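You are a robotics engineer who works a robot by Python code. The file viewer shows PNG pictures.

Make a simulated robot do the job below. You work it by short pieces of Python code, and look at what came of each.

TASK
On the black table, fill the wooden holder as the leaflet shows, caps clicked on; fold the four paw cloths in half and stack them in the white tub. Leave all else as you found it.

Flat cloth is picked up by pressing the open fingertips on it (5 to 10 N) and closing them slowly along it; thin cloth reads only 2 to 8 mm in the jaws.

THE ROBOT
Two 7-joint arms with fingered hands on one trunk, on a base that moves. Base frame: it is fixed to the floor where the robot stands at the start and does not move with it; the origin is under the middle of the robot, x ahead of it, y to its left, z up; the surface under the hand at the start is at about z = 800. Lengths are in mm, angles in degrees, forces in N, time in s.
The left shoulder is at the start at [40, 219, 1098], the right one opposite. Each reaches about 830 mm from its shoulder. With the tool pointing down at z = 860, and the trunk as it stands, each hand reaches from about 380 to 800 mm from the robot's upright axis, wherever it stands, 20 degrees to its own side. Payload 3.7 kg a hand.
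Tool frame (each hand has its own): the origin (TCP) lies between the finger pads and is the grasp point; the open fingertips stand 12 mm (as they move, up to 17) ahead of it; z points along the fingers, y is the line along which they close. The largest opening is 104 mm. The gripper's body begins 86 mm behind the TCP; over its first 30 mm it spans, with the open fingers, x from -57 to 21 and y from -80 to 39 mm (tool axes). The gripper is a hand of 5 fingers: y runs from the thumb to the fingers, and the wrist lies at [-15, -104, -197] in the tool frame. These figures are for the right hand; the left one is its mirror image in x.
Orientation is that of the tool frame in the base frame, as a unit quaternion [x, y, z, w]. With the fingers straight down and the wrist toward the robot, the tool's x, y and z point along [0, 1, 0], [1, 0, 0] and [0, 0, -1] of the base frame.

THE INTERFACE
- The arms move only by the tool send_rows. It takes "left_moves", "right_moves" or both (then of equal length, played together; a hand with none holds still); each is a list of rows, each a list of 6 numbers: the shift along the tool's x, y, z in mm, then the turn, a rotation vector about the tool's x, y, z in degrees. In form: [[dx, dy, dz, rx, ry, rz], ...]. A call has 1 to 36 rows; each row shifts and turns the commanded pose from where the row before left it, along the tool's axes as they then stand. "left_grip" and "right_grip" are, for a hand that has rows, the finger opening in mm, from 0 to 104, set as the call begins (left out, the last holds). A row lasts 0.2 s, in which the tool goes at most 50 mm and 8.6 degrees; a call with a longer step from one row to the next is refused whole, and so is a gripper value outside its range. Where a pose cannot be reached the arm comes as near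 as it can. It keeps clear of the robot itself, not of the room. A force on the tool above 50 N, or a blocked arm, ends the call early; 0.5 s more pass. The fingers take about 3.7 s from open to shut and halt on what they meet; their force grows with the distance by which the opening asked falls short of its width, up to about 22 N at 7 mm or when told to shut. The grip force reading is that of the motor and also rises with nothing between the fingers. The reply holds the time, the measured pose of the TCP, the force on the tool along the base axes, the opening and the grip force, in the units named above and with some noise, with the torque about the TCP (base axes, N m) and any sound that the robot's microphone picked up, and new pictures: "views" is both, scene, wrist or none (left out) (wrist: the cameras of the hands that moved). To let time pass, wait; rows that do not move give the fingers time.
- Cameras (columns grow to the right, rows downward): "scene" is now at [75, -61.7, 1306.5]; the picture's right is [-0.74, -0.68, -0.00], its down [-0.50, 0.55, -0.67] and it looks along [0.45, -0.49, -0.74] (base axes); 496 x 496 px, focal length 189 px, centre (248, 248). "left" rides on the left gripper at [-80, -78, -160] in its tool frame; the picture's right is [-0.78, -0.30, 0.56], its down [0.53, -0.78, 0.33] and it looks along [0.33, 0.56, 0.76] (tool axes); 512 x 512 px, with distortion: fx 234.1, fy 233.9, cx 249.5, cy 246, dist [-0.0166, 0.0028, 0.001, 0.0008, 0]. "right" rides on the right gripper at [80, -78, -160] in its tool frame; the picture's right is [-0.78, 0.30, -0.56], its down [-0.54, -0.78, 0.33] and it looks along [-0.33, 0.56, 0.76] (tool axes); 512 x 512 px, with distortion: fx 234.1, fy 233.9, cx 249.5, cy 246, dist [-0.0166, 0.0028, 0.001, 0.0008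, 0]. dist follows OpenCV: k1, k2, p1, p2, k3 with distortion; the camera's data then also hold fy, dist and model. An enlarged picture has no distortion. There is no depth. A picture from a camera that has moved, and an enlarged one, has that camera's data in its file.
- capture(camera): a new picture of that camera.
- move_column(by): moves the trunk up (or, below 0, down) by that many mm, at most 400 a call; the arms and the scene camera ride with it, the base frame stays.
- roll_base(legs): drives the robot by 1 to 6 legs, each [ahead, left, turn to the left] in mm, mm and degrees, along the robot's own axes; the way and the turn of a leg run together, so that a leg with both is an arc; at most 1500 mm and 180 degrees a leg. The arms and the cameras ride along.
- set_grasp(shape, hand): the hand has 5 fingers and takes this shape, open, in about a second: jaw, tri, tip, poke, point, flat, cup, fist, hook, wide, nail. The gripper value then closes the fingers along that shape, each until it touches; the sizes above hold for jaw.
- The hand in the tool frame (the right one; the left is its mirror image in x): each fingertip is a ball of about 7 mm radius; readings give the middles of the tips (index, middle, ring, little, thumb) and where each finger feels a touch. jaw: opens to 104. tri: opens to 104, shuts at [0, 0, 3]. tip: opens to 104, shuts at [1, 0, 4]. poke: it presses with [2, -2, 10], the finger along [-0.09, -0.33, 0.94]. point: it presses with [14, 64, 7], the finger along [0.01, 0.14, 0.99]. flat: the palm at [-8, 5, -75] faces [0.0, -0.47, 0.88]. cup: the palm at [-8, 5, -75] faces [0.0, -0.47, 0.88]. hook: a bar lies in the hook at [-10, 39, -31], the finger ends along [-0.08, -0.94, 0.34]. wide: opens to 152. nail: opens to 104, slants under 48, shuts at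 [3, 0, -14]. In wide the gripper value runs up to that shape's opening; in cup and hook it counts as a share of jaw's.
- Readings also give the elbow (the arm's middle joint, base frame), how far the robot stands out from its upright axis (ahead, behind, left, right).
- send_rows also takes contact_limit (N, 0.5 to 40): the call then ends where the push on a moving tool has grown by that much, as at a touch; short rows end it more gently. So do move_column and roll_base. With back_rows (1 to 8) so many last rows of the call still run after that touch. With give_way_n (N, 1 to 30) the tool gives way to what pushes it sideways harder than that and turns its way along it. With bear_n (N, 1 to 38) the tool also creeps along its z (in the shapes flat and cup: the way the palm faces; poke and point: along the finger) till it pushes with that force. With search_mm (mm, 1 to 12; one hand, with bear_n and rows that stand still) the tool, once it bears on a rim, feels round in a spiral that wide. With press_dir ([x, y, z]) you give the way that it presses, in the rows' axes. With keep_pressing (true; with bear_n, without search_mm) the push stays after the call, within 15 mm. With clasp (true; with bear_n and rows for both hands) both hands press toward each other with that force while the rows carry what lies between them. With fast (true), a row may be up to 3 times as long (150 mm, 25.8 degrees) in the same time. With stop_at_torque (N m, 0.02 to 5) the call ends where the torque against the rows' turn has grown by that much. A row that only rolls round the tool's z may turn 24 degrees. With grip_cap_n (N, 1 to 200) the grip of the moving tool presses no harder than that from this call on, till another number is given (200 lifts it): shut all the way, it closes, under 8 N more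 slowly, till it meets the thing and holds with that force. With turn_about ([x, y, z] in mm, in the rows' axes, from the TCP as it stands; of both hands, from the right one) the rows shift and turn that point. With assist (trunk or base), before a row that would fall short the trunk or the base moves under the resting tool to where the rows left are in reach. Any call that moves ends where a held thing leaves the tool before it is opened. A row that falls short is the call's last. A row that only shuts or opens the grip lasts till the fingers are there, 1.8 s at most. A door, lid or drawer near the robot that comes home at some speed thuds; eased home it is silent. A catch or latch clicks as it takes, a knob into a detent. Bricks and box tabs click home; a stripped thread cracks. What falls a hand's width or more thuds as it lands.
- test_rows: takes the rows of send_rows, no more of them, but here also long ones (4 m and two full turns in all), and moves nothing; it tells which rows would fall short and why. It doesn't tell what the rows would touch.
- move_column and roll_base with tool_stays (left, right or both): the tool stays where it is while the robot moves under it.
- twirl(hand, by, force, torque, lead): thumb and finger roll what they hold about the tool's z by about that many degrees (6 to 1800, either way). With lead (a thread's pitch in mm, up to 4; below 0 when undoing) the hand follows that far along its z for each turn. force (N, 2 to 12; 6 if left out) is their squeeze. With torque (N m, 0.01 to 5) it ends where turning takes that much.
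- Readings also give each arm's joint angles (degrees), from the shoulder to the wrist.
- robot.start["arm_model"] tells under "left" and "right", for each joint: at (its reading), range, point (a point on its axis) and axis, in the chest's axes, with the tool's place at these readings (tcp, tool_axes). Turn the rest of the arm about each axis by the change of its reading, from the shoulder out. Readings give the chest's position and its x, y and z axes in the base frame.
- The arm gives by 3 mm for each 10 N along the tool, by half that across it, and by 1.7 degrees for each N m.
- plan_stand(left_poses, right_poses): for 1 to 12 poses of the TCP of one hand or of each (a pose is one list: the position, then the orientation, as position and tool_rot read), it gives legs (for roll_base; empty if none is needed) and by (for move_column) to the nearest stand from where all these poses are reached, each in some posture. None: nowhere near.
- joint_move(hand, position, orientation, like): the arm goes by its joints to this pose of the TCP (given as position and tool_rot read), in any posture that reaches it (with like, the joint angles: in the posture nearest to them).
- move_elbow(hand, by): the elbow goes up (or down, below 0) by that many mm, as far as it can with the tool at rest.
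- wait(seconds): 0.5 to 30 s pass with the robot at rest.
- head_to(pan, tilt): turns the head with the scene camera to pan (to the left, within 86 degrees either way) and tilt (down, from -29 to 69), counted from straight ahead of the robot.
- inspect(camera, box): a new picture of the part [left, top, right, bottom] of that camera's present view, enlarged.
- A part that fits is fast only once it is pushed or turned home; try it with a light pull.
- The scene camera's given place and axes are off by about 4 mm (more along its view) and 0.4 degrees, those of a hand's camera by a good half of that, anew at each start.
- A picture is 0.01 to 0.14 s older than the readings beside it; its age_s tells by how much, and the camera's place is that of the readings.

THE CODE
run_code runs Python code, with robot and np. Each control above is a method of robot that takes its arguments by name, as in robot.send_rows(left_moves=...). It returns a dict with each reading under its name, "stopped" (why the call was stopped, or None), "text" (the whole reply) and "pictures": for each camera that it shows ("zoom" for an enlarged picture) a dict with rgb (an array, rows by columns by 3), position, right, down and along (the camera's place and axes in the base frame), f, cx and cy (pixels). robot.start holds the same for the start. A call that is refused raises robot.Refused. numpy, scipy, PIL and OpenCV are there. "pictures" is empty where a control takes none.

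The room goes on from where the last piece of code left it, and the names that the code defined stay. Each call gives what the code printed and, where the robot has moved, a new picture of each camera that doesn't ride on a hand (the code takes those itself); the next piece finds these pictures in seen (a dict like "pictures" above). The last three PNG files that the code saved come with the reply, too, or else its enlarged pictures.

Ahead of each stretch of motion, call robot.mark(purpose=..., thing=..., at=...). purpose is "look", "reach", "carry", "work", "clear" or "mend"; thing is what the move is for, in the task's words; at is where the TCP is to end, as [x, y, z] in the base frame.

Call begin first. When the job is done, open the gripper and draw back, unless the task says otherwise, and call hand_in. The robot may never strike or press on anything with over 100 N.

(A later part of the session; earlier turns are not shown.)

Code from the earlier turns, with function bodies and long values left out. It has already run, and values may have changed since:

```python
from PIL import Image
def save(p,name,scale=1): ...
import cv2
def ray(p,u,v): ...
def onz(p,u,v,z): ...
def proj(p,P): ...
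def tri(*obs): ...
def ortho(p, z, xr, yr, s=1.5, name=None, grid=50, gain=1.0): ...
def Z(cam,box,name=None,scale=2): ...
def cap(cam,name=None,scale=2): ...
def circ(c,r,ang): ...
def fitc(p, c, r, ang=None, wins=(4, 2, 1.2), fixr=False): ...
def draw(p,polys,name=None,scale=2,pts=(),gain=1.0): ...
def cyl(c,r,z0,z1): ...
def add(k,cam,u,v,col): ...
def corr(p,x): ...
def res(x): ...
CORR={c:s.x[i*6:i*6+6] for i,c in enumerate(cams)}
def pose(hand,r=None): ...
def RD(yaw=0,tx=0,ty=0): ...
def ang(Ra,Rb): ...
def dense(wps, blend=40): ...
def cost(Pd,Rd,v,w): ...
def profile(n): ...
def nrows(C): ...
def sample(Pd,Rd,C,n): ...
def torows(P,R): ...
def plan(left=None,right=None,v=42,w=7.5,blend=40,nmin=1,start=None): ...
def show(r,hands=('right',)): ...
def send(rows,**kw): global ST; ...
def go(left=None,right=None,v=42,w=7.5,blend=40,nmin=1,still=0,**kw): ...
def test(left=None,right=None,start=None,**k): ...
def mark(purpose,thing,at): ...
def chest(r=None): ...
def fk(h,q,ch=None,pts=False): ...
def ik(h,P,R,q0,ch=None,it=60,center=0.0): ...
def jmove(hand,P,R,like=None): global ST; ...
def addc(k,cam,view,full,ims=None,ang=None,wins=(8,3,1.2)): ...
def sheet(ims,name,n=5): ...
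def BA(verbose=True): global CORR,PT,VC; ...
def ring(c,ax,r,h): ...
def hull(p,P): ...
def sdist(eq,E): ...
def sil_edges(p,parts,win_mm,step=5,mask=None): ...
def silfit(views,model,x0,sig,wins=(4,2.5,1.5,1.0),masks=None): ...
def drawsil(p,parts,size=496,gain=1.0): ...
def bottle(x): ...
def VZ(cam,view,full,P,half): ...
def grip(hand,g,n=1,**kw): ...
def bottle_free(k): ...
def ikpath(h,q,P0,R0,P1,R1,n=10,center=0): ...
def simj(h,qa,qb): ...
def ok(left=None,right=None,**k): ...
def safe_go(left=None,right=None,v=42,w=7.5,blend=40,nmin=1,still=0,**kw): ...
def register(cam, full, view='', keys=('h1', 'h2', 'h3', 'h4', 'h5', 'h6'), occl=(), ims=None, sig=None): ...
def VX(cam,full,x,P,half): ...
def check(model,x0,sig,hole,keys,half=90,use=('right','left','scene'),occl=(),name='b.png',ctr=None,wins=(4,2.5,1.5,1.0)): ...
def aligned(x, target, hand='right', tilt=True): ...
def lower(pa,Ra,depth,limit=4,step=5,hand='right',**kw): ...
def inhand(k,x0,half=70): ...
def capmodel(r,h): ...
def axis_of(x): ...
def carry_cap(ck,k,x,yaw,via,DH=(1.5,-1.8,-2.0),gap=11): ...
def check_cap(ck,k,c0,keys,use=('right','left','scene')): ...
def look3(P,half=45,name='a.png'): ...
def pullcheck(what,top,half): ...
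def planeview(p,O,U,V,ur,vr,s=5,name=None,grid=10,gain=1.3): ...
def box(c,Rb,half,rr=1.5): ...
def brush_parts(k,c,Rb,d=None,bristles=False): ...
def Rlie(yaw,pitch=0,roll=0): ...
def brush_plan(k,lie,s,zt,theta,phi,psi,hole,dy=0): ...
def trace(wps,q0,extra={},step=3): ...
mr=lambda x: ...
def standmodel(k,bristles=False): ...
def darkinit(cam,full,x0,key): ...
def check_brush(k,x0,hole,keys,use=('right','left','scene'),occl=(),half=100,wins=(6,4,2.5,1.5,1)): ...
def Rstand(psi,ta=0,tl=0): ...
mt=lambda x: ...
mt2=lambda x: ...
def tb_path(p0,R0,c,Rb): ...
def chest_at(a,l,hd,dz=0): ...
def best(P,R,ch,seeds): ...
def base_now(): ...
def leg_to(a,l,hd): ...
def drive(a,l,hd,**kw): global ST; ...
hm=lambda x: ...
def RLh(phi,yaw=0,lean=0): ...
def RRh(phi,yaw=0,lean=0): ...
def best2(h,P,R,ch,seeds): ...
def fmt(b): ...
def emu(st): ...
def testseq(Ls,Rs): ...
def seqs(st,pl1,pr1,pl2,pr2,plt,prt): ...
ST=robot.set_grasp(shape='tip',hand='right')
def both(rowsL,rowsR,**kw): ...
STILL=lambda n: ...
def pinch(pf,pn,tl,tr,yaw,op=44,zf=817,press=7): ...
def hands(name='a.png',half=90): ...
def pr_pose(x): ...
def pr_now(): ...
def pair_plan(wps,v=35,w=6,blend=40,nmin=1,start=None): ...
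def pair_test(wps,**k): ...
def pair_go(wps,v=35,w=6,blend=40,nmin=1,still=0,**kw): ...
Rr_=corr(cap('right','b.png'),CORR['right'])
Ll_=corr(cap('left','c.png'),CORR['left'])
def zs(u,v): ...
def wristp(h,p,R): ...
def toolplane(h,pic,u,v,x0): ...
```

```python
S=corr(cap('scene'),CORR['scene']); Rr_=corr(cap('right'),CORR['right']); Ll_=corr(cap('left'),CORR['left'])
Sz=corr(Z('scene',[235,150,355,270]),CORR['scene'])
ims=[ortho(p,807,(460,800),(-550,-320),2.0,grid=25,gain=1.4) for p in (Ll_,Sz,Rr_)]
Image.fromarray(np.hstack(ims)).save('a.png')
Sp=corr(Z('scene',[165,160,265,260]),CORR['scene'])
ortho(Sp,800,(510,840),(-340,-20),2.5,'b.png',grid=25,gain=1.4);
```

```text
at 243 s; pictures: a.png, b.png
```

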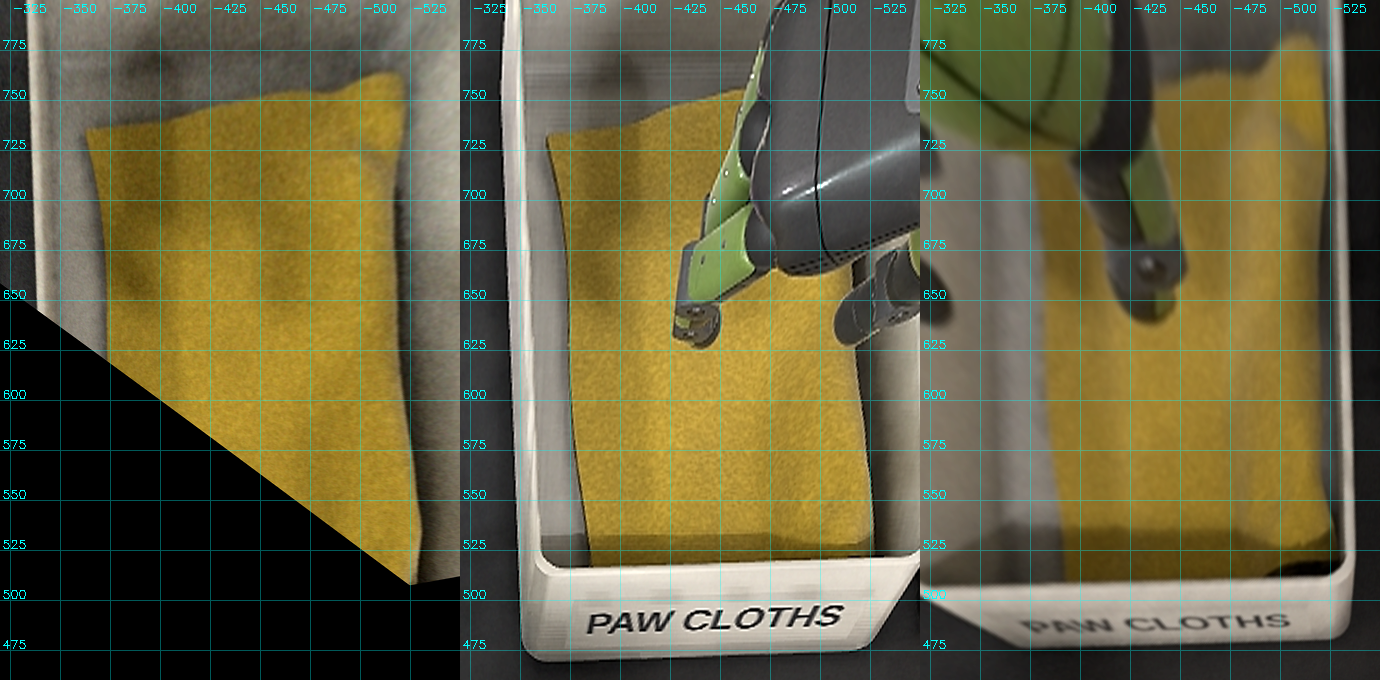

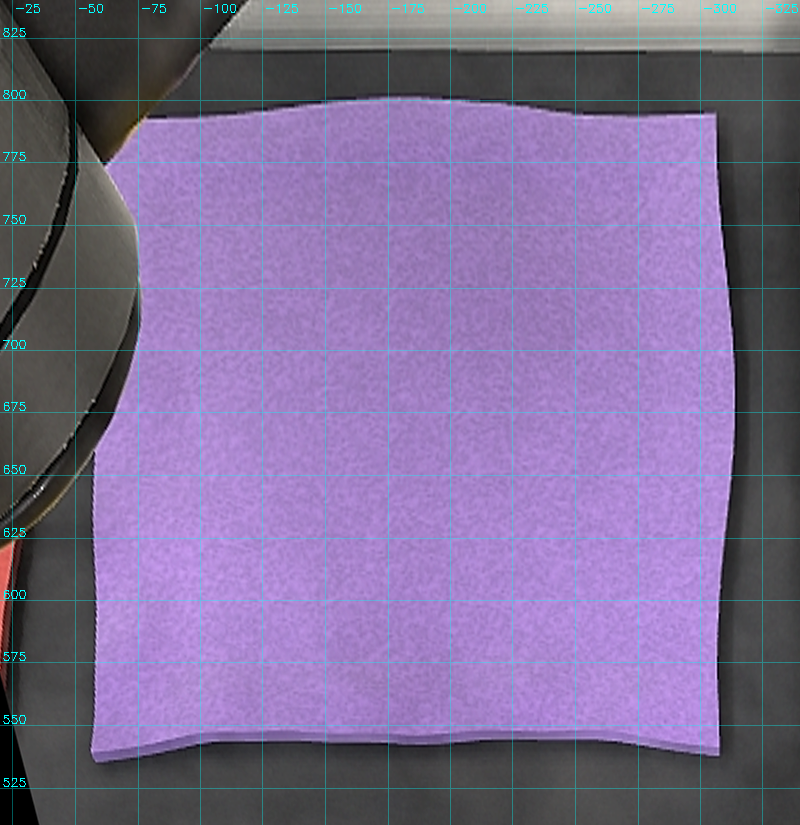

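```python
def avgpic(cam,box,n=6):
    ps=[corr(Z(cam,box),CORR[cam]) for _ in range(n)]
    p=dict(ps[0]); p['rgb']=np.mean([q['rgb'].astype(float) for q in ps],0).round().astype(np.uint8); return p
Sa=avgpic('scene',[250,175,330,255]); La=avgpic('left',[262,120,512,370]); Ra=avgpic('right',[80,220,290,430])
outs=[]
for p in (La,Sa,Ra):
    im=ortho(p,807,(480,790),(-540,-340),2.2,grid=0)
    g=cv2.GaussianBlur(im[...,0].astype(float),(0,0),2.5); m=(im[...,0].astype(int)-im[...,2]>50)
    lo,hi=np.percentile(g[m],[3,99]); e=np.clip((g-lo)/(hi-lo),0,1)*255
    o=np.where(m[...,None],np.repeat(e[...,None],3,2),im*0.6).astype(np.uint8).copy()
    for l in range(-525,-340,25):
        c=int((-340-l)*2.2); cv2.line(o,(c,0),(c,12),(0,255,255),1); cv2.putText(o,str(l),(c-16,24),0,0.35,(0,255,255),1)
    outs.append(o)
Image.fromarray(np.hstack(outs)).save('a.png')
save(Ra,'b.png',2); save(La,'c.png',2)
```

```text
at 243 s; pictures: a.png, b.png, c.png
```

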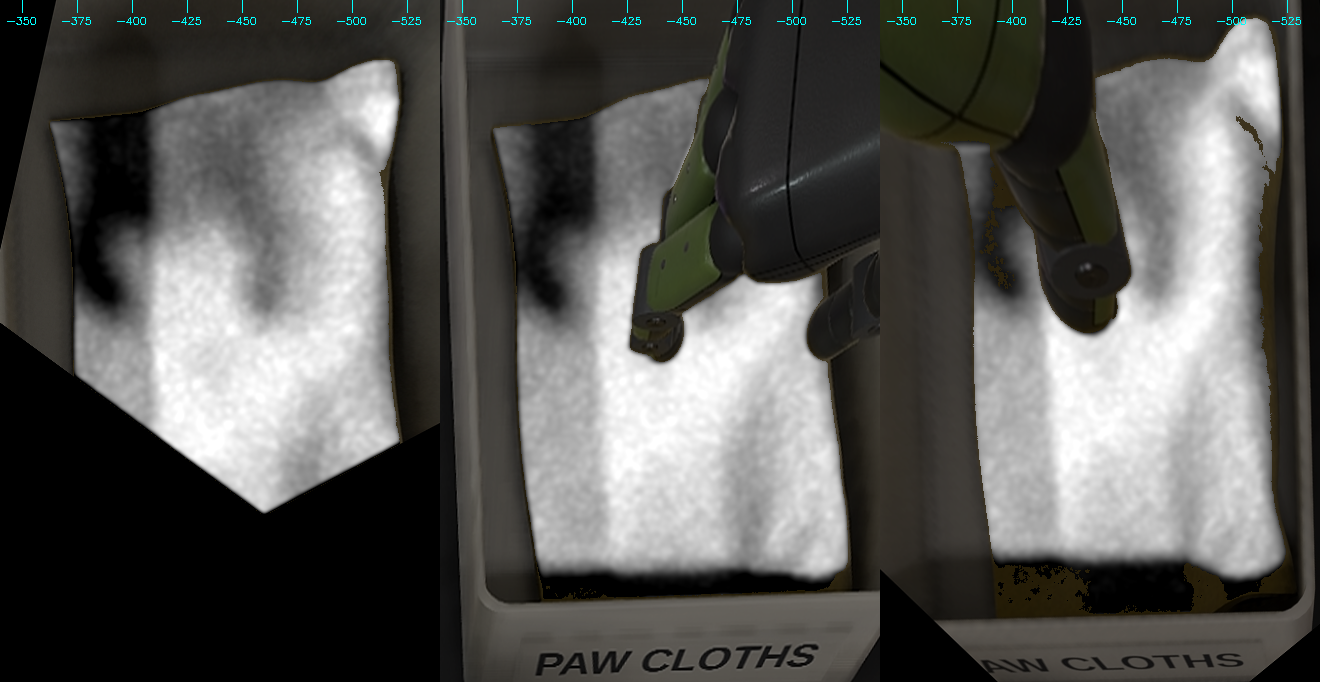

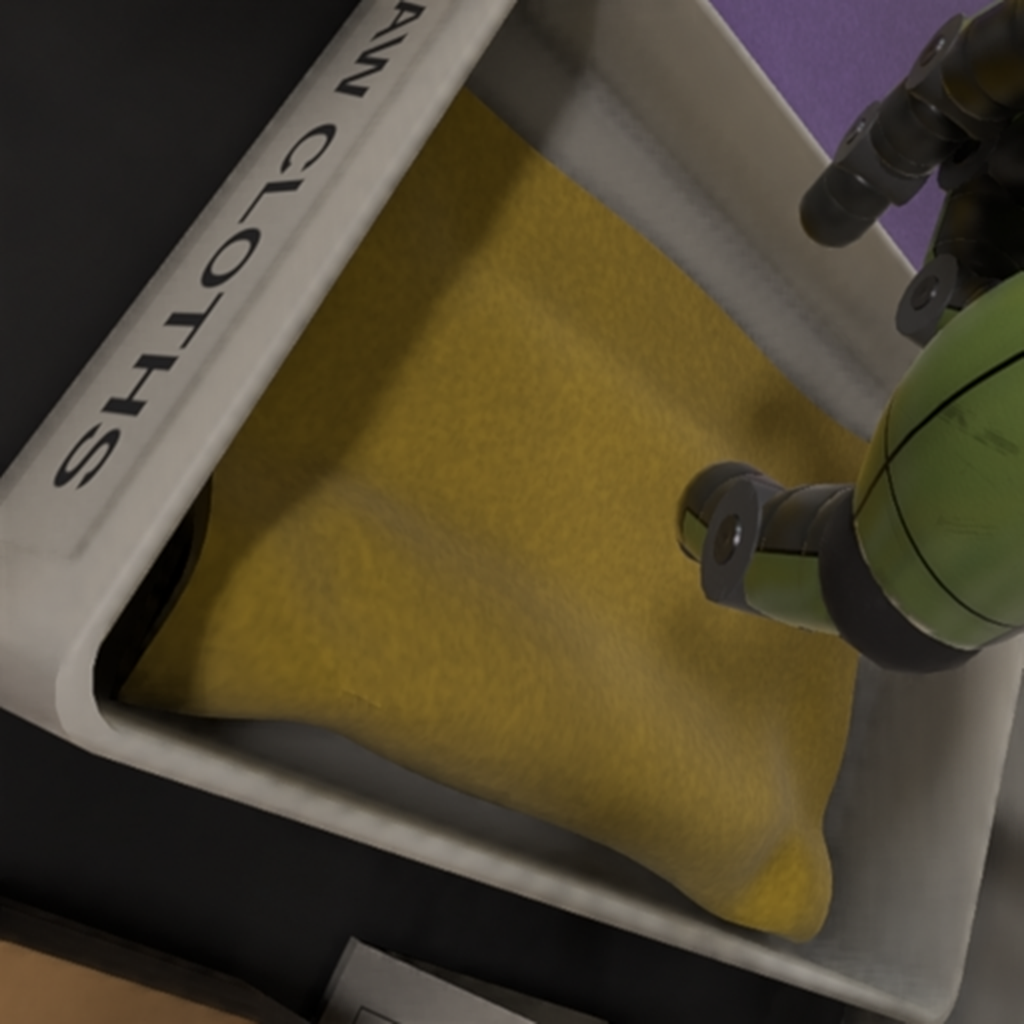

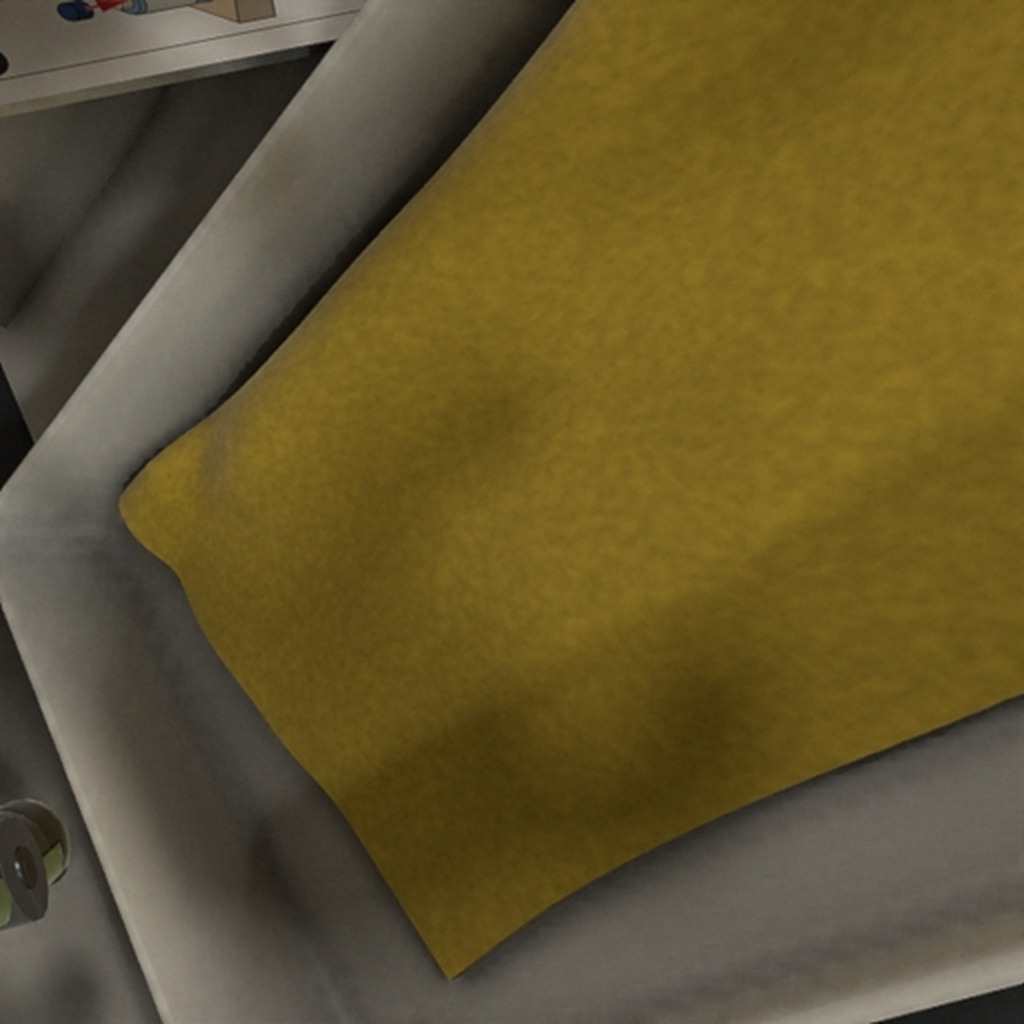

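```python
print('far corner',tri((La,452/2,978/2),(Sz,229/2,369/2)))
print('far fold end',tri((La,120/2,505/2),(Ra,815/2,930/2)))
print('far notch',tri((La,180/2,578/2),(Ra,826/2,825/2)))
print('crease mark',tri((La,215/2,470/2),(Ra,780/2,850/2)))
# far edge curve by epipolar match between left and scene pictures
def mask(p):
    r=p['rgb'].astype(int); return ((r[...,0]-r[...,2])>35)&(r[...,0]>r[...,1])
def edge_z(pa,uv,pb,zs=np.arange(798,835,0.5)):
    m=mask(pb); o=[]
    for z in zs:
        P=onz(pa,*uv,z); u,v=proj(pb,P); o.append(m[int(round(v)),int(round(u))] if 0<=v<m.shape[0]-1 and 0<=u<m.shape[1]-1 else False)
    o=np.array(o); k=np.where(o[1:]!=o[:-1])[0]
    return [onz(pa,*uv,zs[i]) for i in k]
for uv in [(420,925),(380,868),(337,803),(290,752),(250,697),(213,645),(188,595)]:
    print(uv,edge_z(La,(uv[0]/2,uv[1]/2),Sa),edge_z(La,(uv[0]/2,uv[1]/2),Ra))
print('fold outline')
for uv in [(300,720),(400,767),(500,803),(600,838),(680,885)]:
    print(uv,[onz(Ra,uv[0]/2,uv[1]/2,z) for z in (806,812)])
print('near loop',[onz(Ra,120/2,695/2,z) for z in (806,815,825)],[onz(Ra,212/2,480/2,z) for z in (806,815,825)])
```

```text
far corner (array([ 734.9, -363. ,  805.2]), [1.0, 1.0])
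far fold end (array([ 757.9, -515.1,  815.9]), [3.2, 3.2])
far notch (array([ 756.4, -486.7,  808.8]), [4.9, 4.9])
crease mark (array([ 721. , -500. ,  817.3]), [4.7, 4.7])
(420, 925) [array([ 737.1, -374.1,  804. ])] [array([ 737.4, -374.1,  803.5])]
(380, 868) [array([ 739.9, -388.6,  803.5])] []
(337, 803) [array([ 743.1, -406.5,  802.5])] []
(290, 752) [array([ 746.1, -422.4,  806.5])] []
(250, 697) [array([ 748.2, -440. ,  808.5])] [array([ 745.5, -438.8,  812. ])]
(213, 645) [array([ 750.2, -457.8,  810.5])] [array([ 745.9, -455.4,  816. ])]
(188, 595) [] [array([ 743.2, -470.4,  819.5])]
fold outline
(300, 720) [array([ 559.1, -521.1,  806. ]), array([ 554.5, -521.3,  812. ])]
(400, 767) [array([ 588.8, -521.5,  806. ]), array([ 583.4, -521.6,  812. ])]
(500, 803) [array([ 622., -520.,  806.]), array([ 615.8, -520.2,  812. ])]
(600, 838) [array([ 661.4, -518. ,  806. ]), array([ 654.1, -518.2,  812. ])]
(680, 885) [array([ 701.7, -520.1,  806. ]), array([ 693.3, -520.3,  812. ])]
near loop [array([ 521.8, -528.6,  806. ]), array([ 516.5, -528.5,  815. ]), array([ 510.6, -528.4,  825. ])] [array([ 513.2, -492. ,  806. ]), array([ 508.3, -493.4,  815. ]), array([ 502.8, -495. ,  825. ])]
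at 243 s; pictures: none, as the robot has not moved
```

```python
print(ST['left_fingertips'],ST['right_fingertips'])
mark('mend','yellow paw cloth: uneven fold',[724,-452,828])
pair_go([[629,-456,870,3.5,190,27,26,0,20],[629,-458,829,3.5,190,27,26,0]],v=16,nmin=7,left_grip=20,right_grip=20)
Z('scene',[235,150,355,270],'a.png'); cap('right','b.png'); cap('left','c.png')
```

```text
[[-0.1, 29.3, 3.9], [9.1, -4.5, -46.8], [25.3, -6.3, -55.5], [35.2, -7.9, -62.5], [-0.6, -30.2, 2.6]] [[0.5, 29.0, 3.2], [-9.1, -3.6, -47.2], [-25.0, -7.7, -55.9], [-35.4, -7.9, -62.3], [0.1, -30.4, 2.6]]
left p [ 723.9 -452.3  828.9] eul [ 27.3   0.3 -87. ] F [ 0.  -0.1 -0.4] open 19.0 grip 0.1 q [ 73.   9. -68.  46.  72. -48. -51.]
right p [ 533.3 -464.   828.7] eul [-26.    0.1  93.2] F [ 0.2 -1.1  0.2] open 20.1 grip 0.0 q [ 73.  34. -80.  90.  96. -50. -70.]
t 244.9 stopped None ["left joints allow a turn about the tool's z of: [20.0, -60.0]", "right joints allow a turn about the tool's z of: [180.0, -150.0]"]
at 245 s; pictures: scene, a.png, b.png, c.png
```

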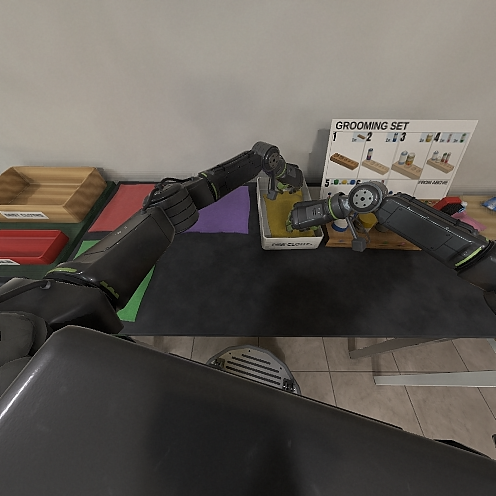

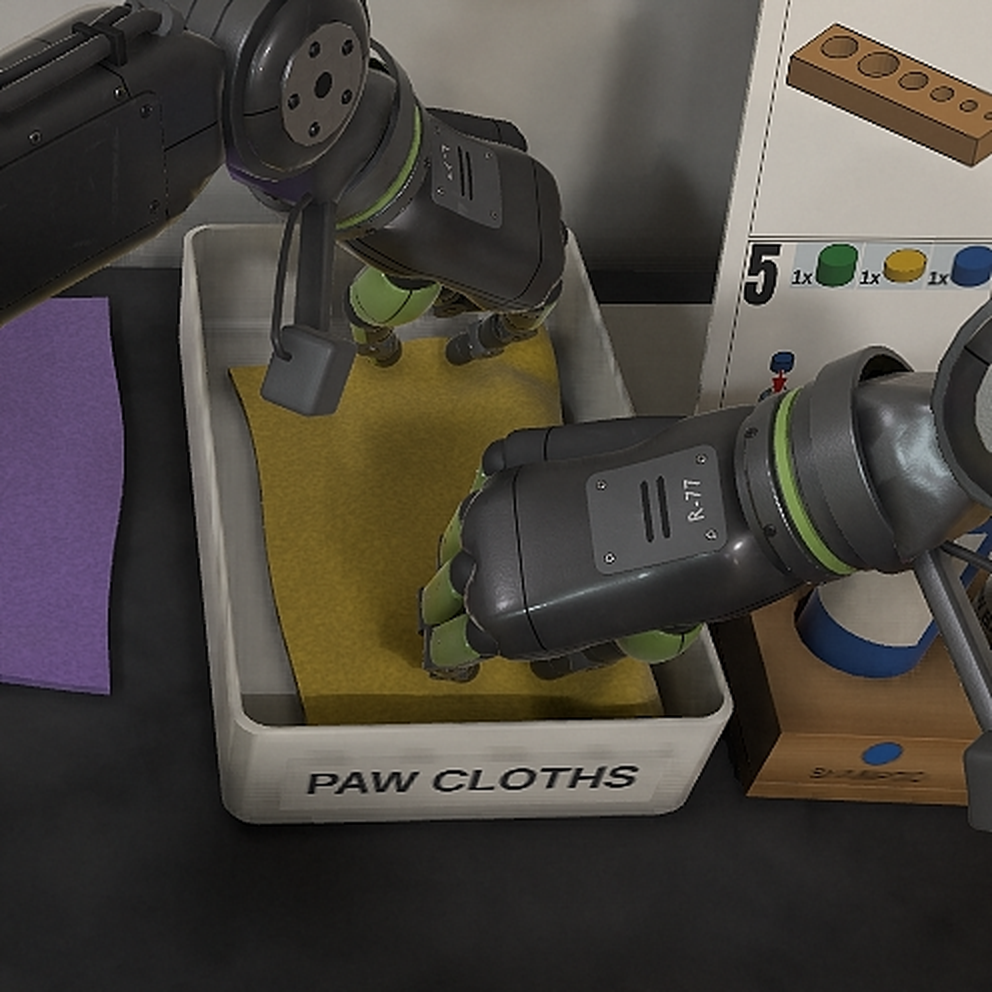

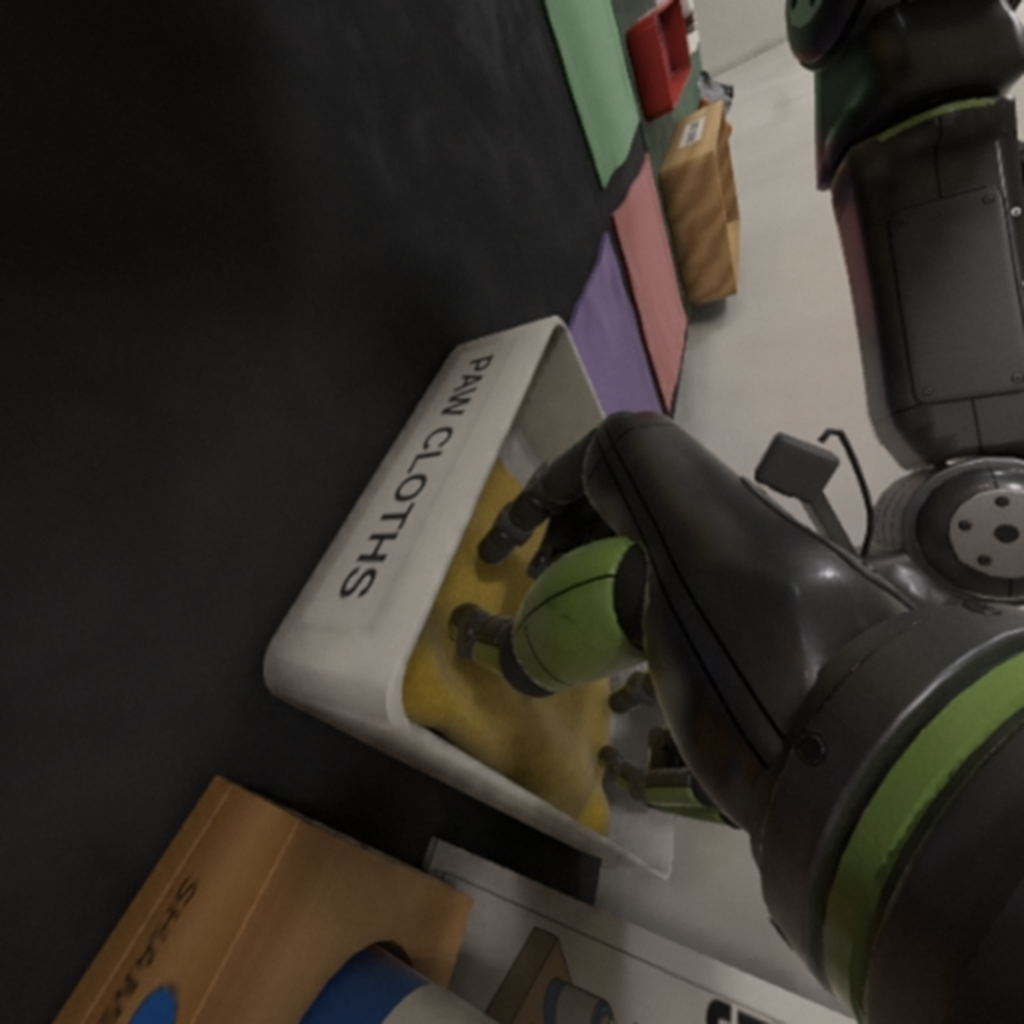

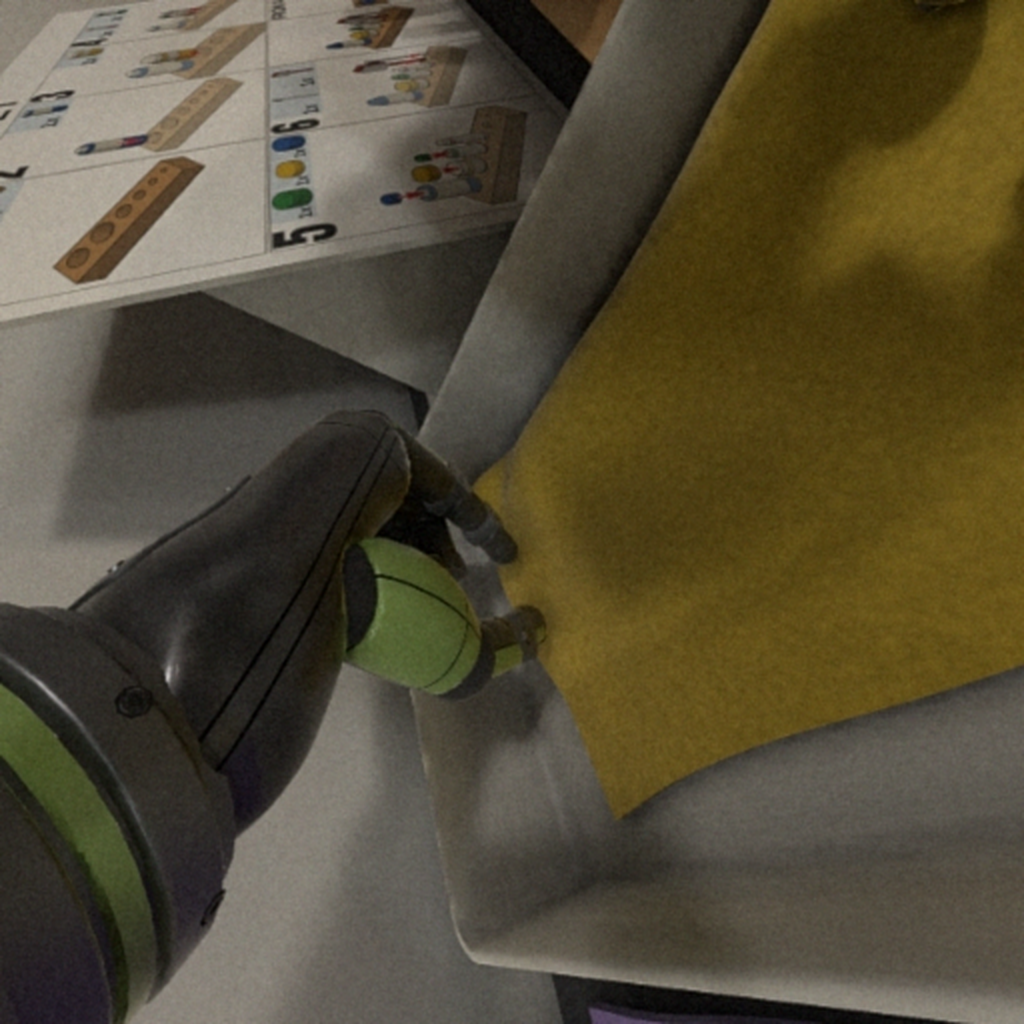

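```python
mark('mend','yellow paw cloth: uneven fold',[728,-410,819])
both(STILL(6),STILL(6),bear_n=3.5)
print(ST['left_mean force'],ST['right_mean force'])
if ST['left_mean force'][2]>1.5 and ST['right_mean force'][2]>1.5:
    st=[4,7,7,7,7,6,4]
    both([[0,-d,0,0,0,0] for d in st],[[0,d,0,0,0,0] for d in st],bear_n=3.5)
Z('scene',[235,150,355,270],'a.png'); cap('right','b.png'); cap('left','c.png')
```

```text
left p [ 727.4 -451.6  821.7] eul [ 27.3   0.3 -87.1] F [-0.5  0.1  0.8] open 19.4 grip 0.1 q [ 73.   8. -67.  43.  72. -47. -53.]
right p [ 537.3 -463.9  822.1] eul [-26.    0.1  93.2] F [-0.1 -0.9  0. ] open 20.1 grip 0.1 q [ 72.  33. -80.  88.  97. -50. -71.]
t 246.6 stopped None ['left_mean force: [-0.26, 0.09, -0.01]', 'right_mean force: [-0.35, -0.92, 0.17]', "left joints allow a turn about the tool's z of: [10.0, -60.0]", "right joints allow a turn about the tool's z of: [180.0, -150.0]"]
[-0.26, 0.09, -0.01] [-0.35, -0.92, 0.17]
at 247 s; pictures: scene, a.png, b.png, c.png
```

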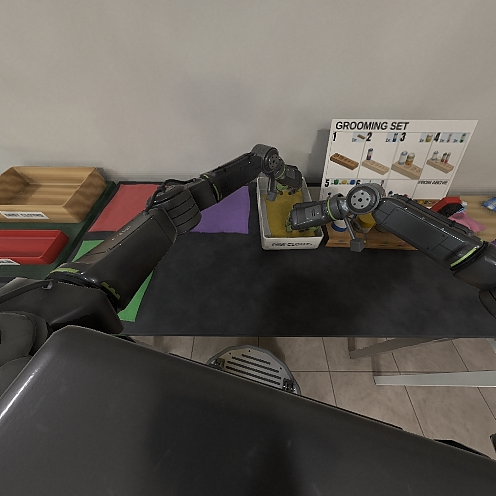

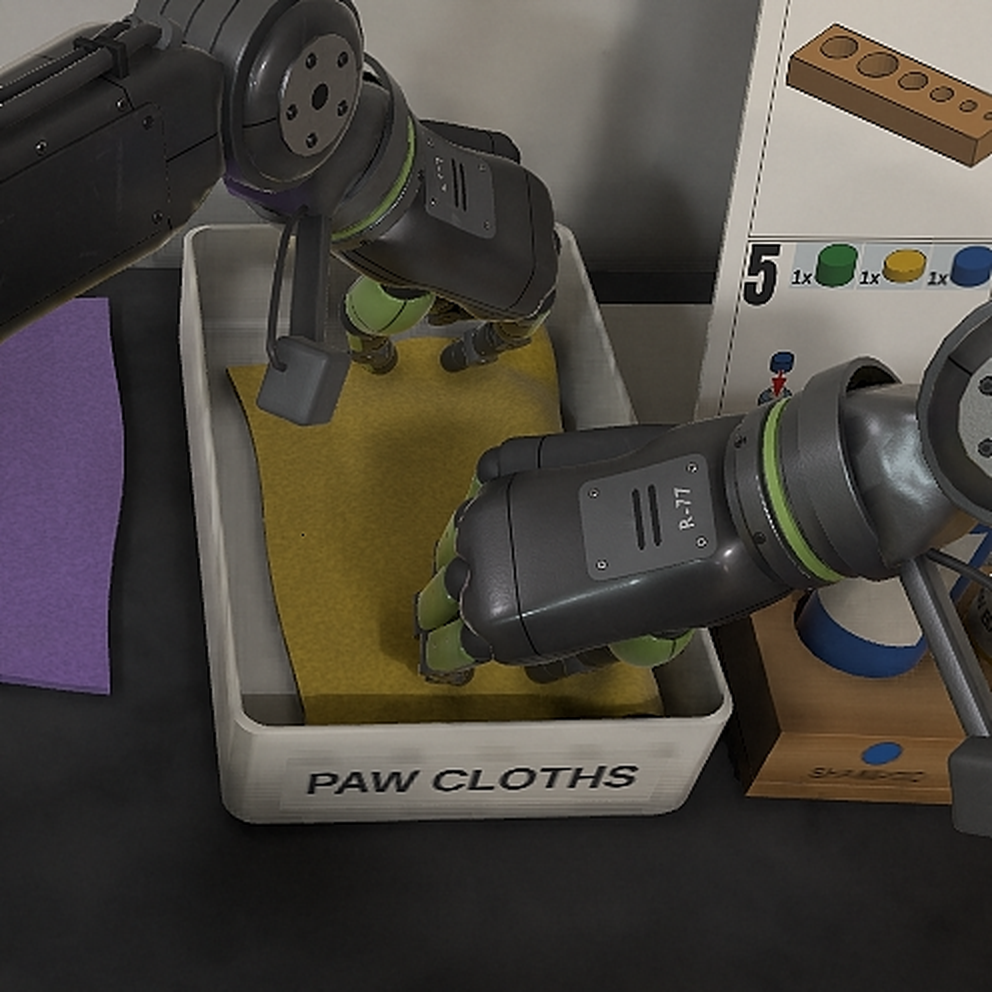

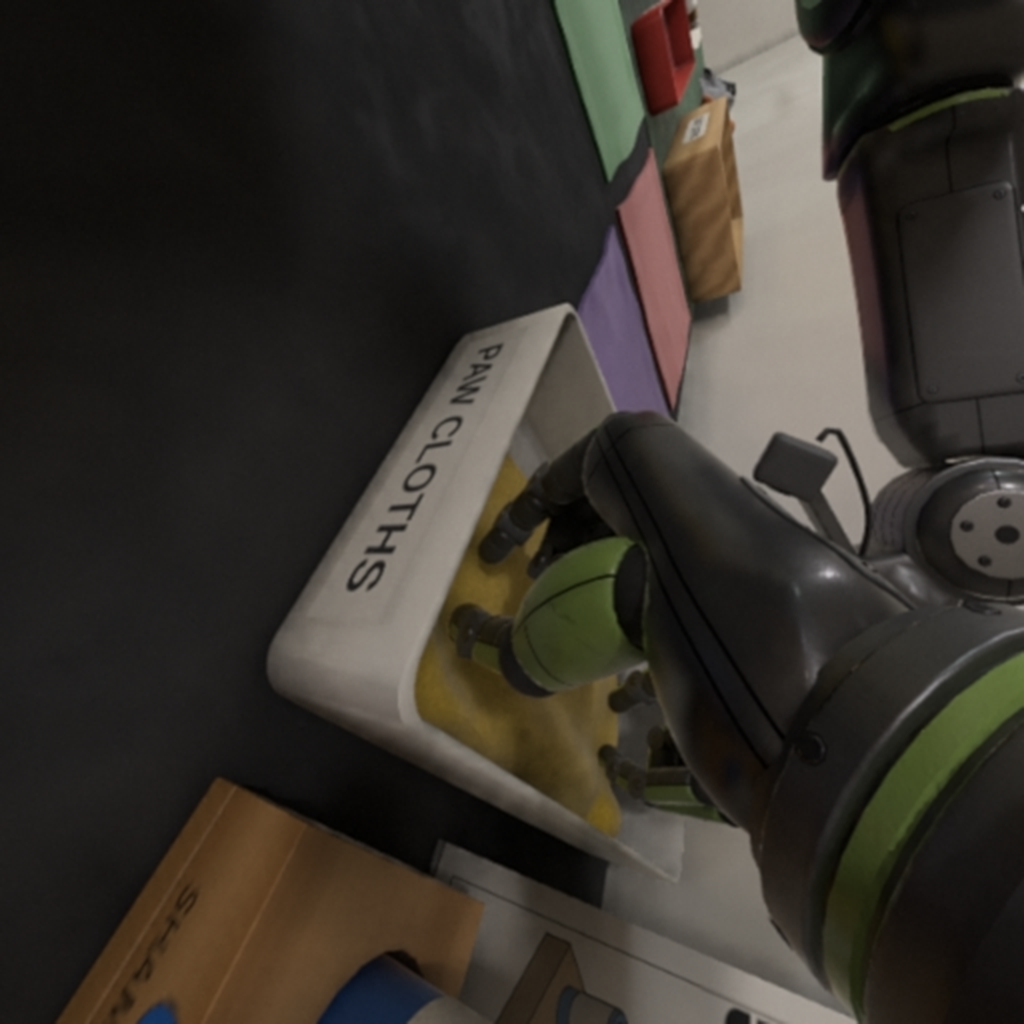

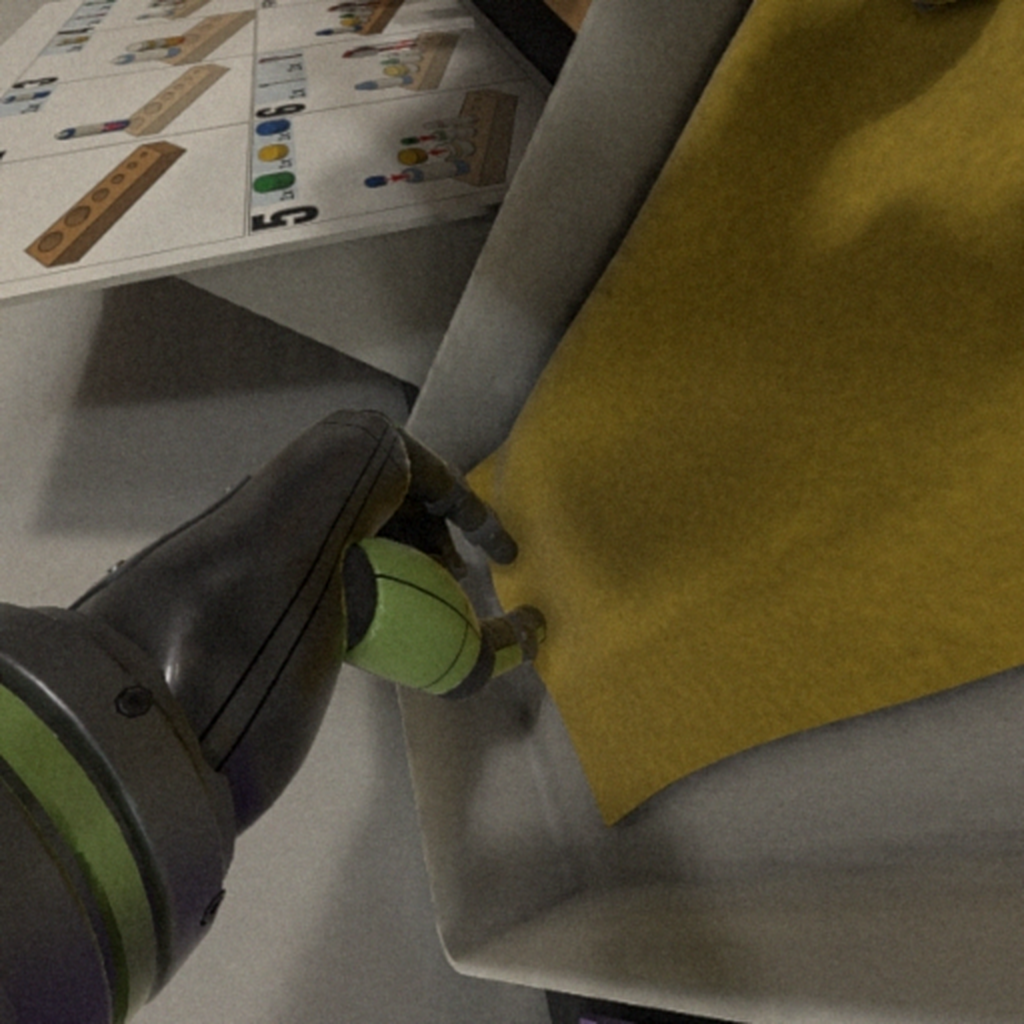

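```python
both(STILL(6),STILL(6),bear_n=4)
if ST['left_wrist_force'][2]>1.8 and ST['right_wrist_force'][2]>1.8:
    st=[4,7,7,7,7,6,4]
    both([[0,-d,0,0,0,0] for d in st],[[0,d,0,0,0,0] for d in st],bear_n=3.5)
Z('scene',[235,150,355,270],'a.png'); cap('right','b.png'); cap('left','c.png')
```

```text
left p [ 729.8 -452.4  819.7] eul [ 27.3   0.2 -87. ] F [-0.1 -0.1  2.1] open 19.0 grip 3.5 q [ 73.   7. -67.  41.  73. -46. -55.]
right p [ 539.6 -463.2  817.7] eul [-26.    0.1  93.2] F [-0.7 -1.5  3.1] open 20.9 grip 0.0 q [ 72.  33. -80.  87.  96. -50. -72.]
t 248.3 stopped None ['left_mean force: [-0.45, 0.33, 1.98]', 'right_mean force: [-0.66, -0.99, 1.67]', "left joints allow a turn about the tool's z of: [10.0, -60.0]", "right joints allow a turn about the tool's z of: [180.0, -140.0]"]
left p [ 727.8 -411.5  819.5] eul [ 27.3  -0.2 -86.7] F [-0.3 -1.6  3.6] open 15.6 grip 0.4 q [ 70.  15. -66.  52.  72. -48. -52.]
right p [ 537.8 -420.9  817.3] eul [-26.1   0.2  93.3] F [ 0.6 -1.3  3.4] open 18.2 grip 6.5 q [ 72.  28. -82.  89.  92. -48. -64.]
t 250.2 stopped None ["left joints allow a turn about the tool's z of: [20.0, -60.0]", "right joints allow a turn about the tool's z of: [160.0, -150.0]"]
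at 250 s; pictures: scene, a.png, b.png, c.png
```

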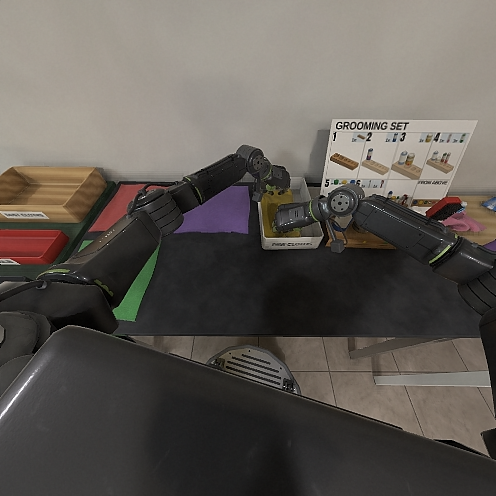

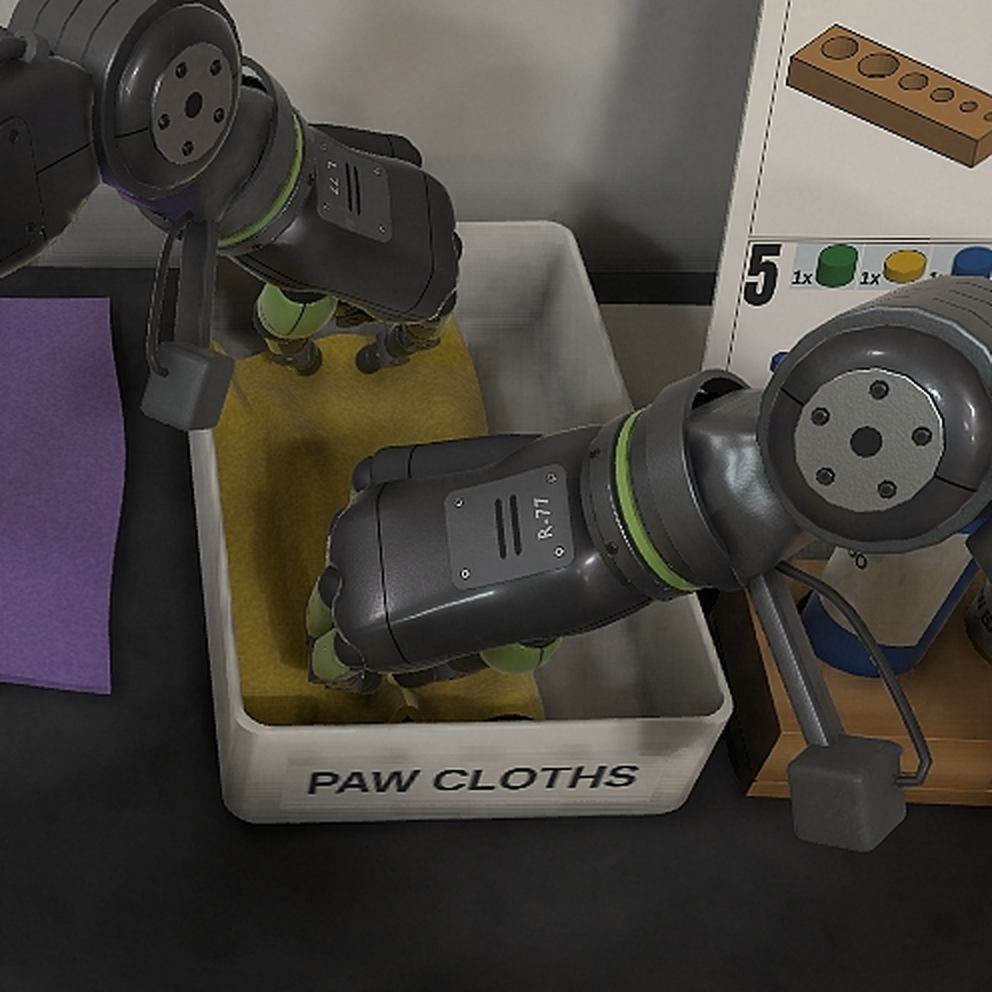

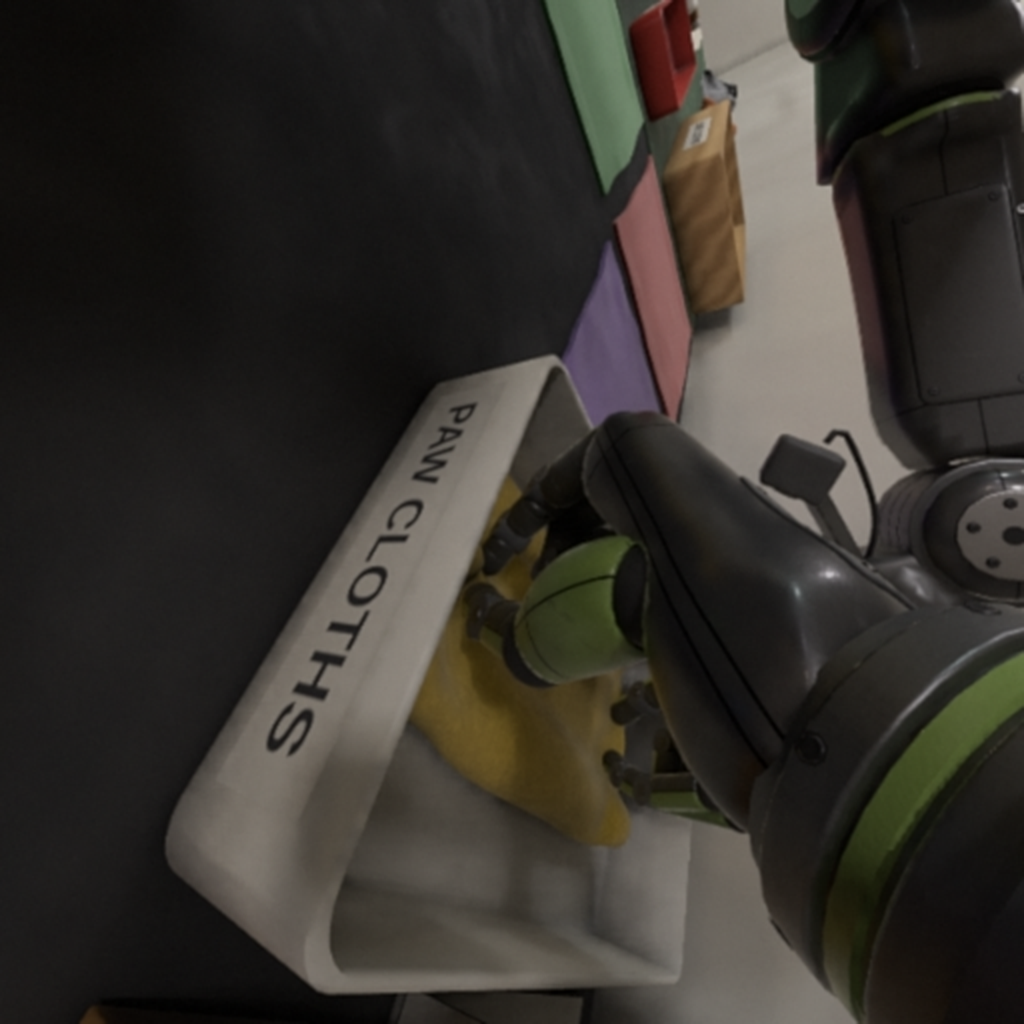

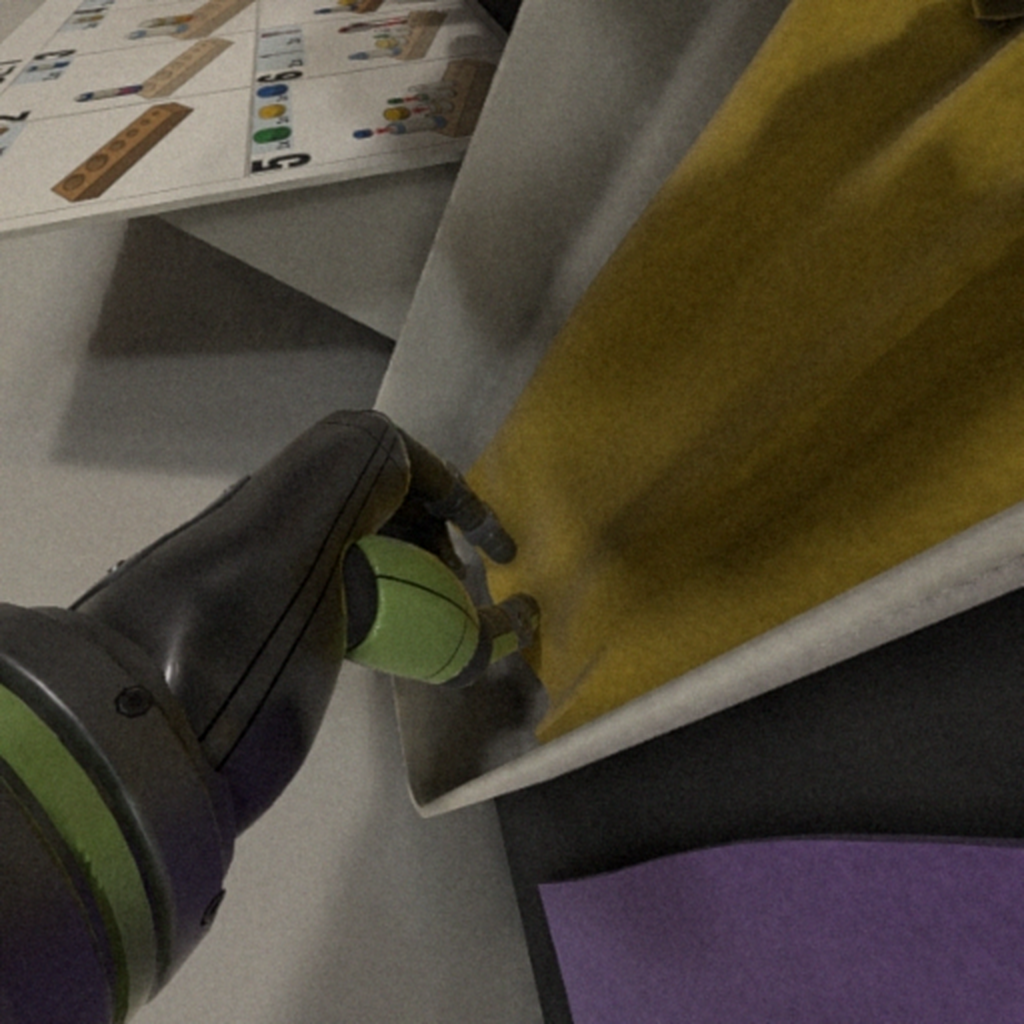

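```python
def wrows(h,ds):
    R=pose(h)[1]; return [[*map(float,R.T@np.array(d,float)),0,0,0] for d in ds]
def wboth(dl,dr,**kw): return both(wrows('left',dl),wrows('right',dr),**kw)
S0=corr(Z('scene',[235,150,355,270]),CORR['scene']); R0=corr(cap('right'),CORR['right']); L0=corr(cap('left'),CORR['left'])
ims=[ortho(p,810,(460,800),(-550,-320),2.0,grid=25,gain=1.4) for p in (L0,S0,R0)]
Image.fromarray(np.hstack(ims)).save('a.png')
mark('mend','yellow paw cloth: uneven fold',[728,-460,821])
wboth([[0,-2,2.6],[0,0,0],[0,0,0]],[[0,-2,2.2],[0,0,0],[0,0,0]])
print(ST['left_fingertips'][0],ST['left_fingertips'][4],ST['right_fingertips'][0],ST['right_fingertips'][4])
print([l for l in ST['text'].split('\n') if 'touch' in l])
```

```text
left p [ 727.8 -411.7  820.3] eul [ 27.1   0.  -86.7] F [ 0.2 -0.7  1.7] open 12.5 grip 0.6 q [ 71.  15. -66.  52.  72. -48. -52.]
right p [ 537.6 -423.9  818.2] eul [-26.1   0.   93.3] F [-0.3 -0.7  2.2] open 14.4 grip 0.6 q [ 72.  28. -81.  89.  92. -48. -65.]
t 252.2 stopped None ['left_mean force: [-0.16, -0.54, 1.64]', 'right_mean force: [-0.46, -0.83, 1.66]', "left joints allow a turn about the tool's z of: [20.0, -70.0]", "right joints allow a turn about the tool's z of: [160.0, -150.0]"]
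[-0.6, 14.6, 4.3] [-0.1, -12.7, 2.9] [1.0, 13.8, 3.9] [0.0, -12.2, 3.3]
[]
at 252 s; pictures: scene, a.png
```

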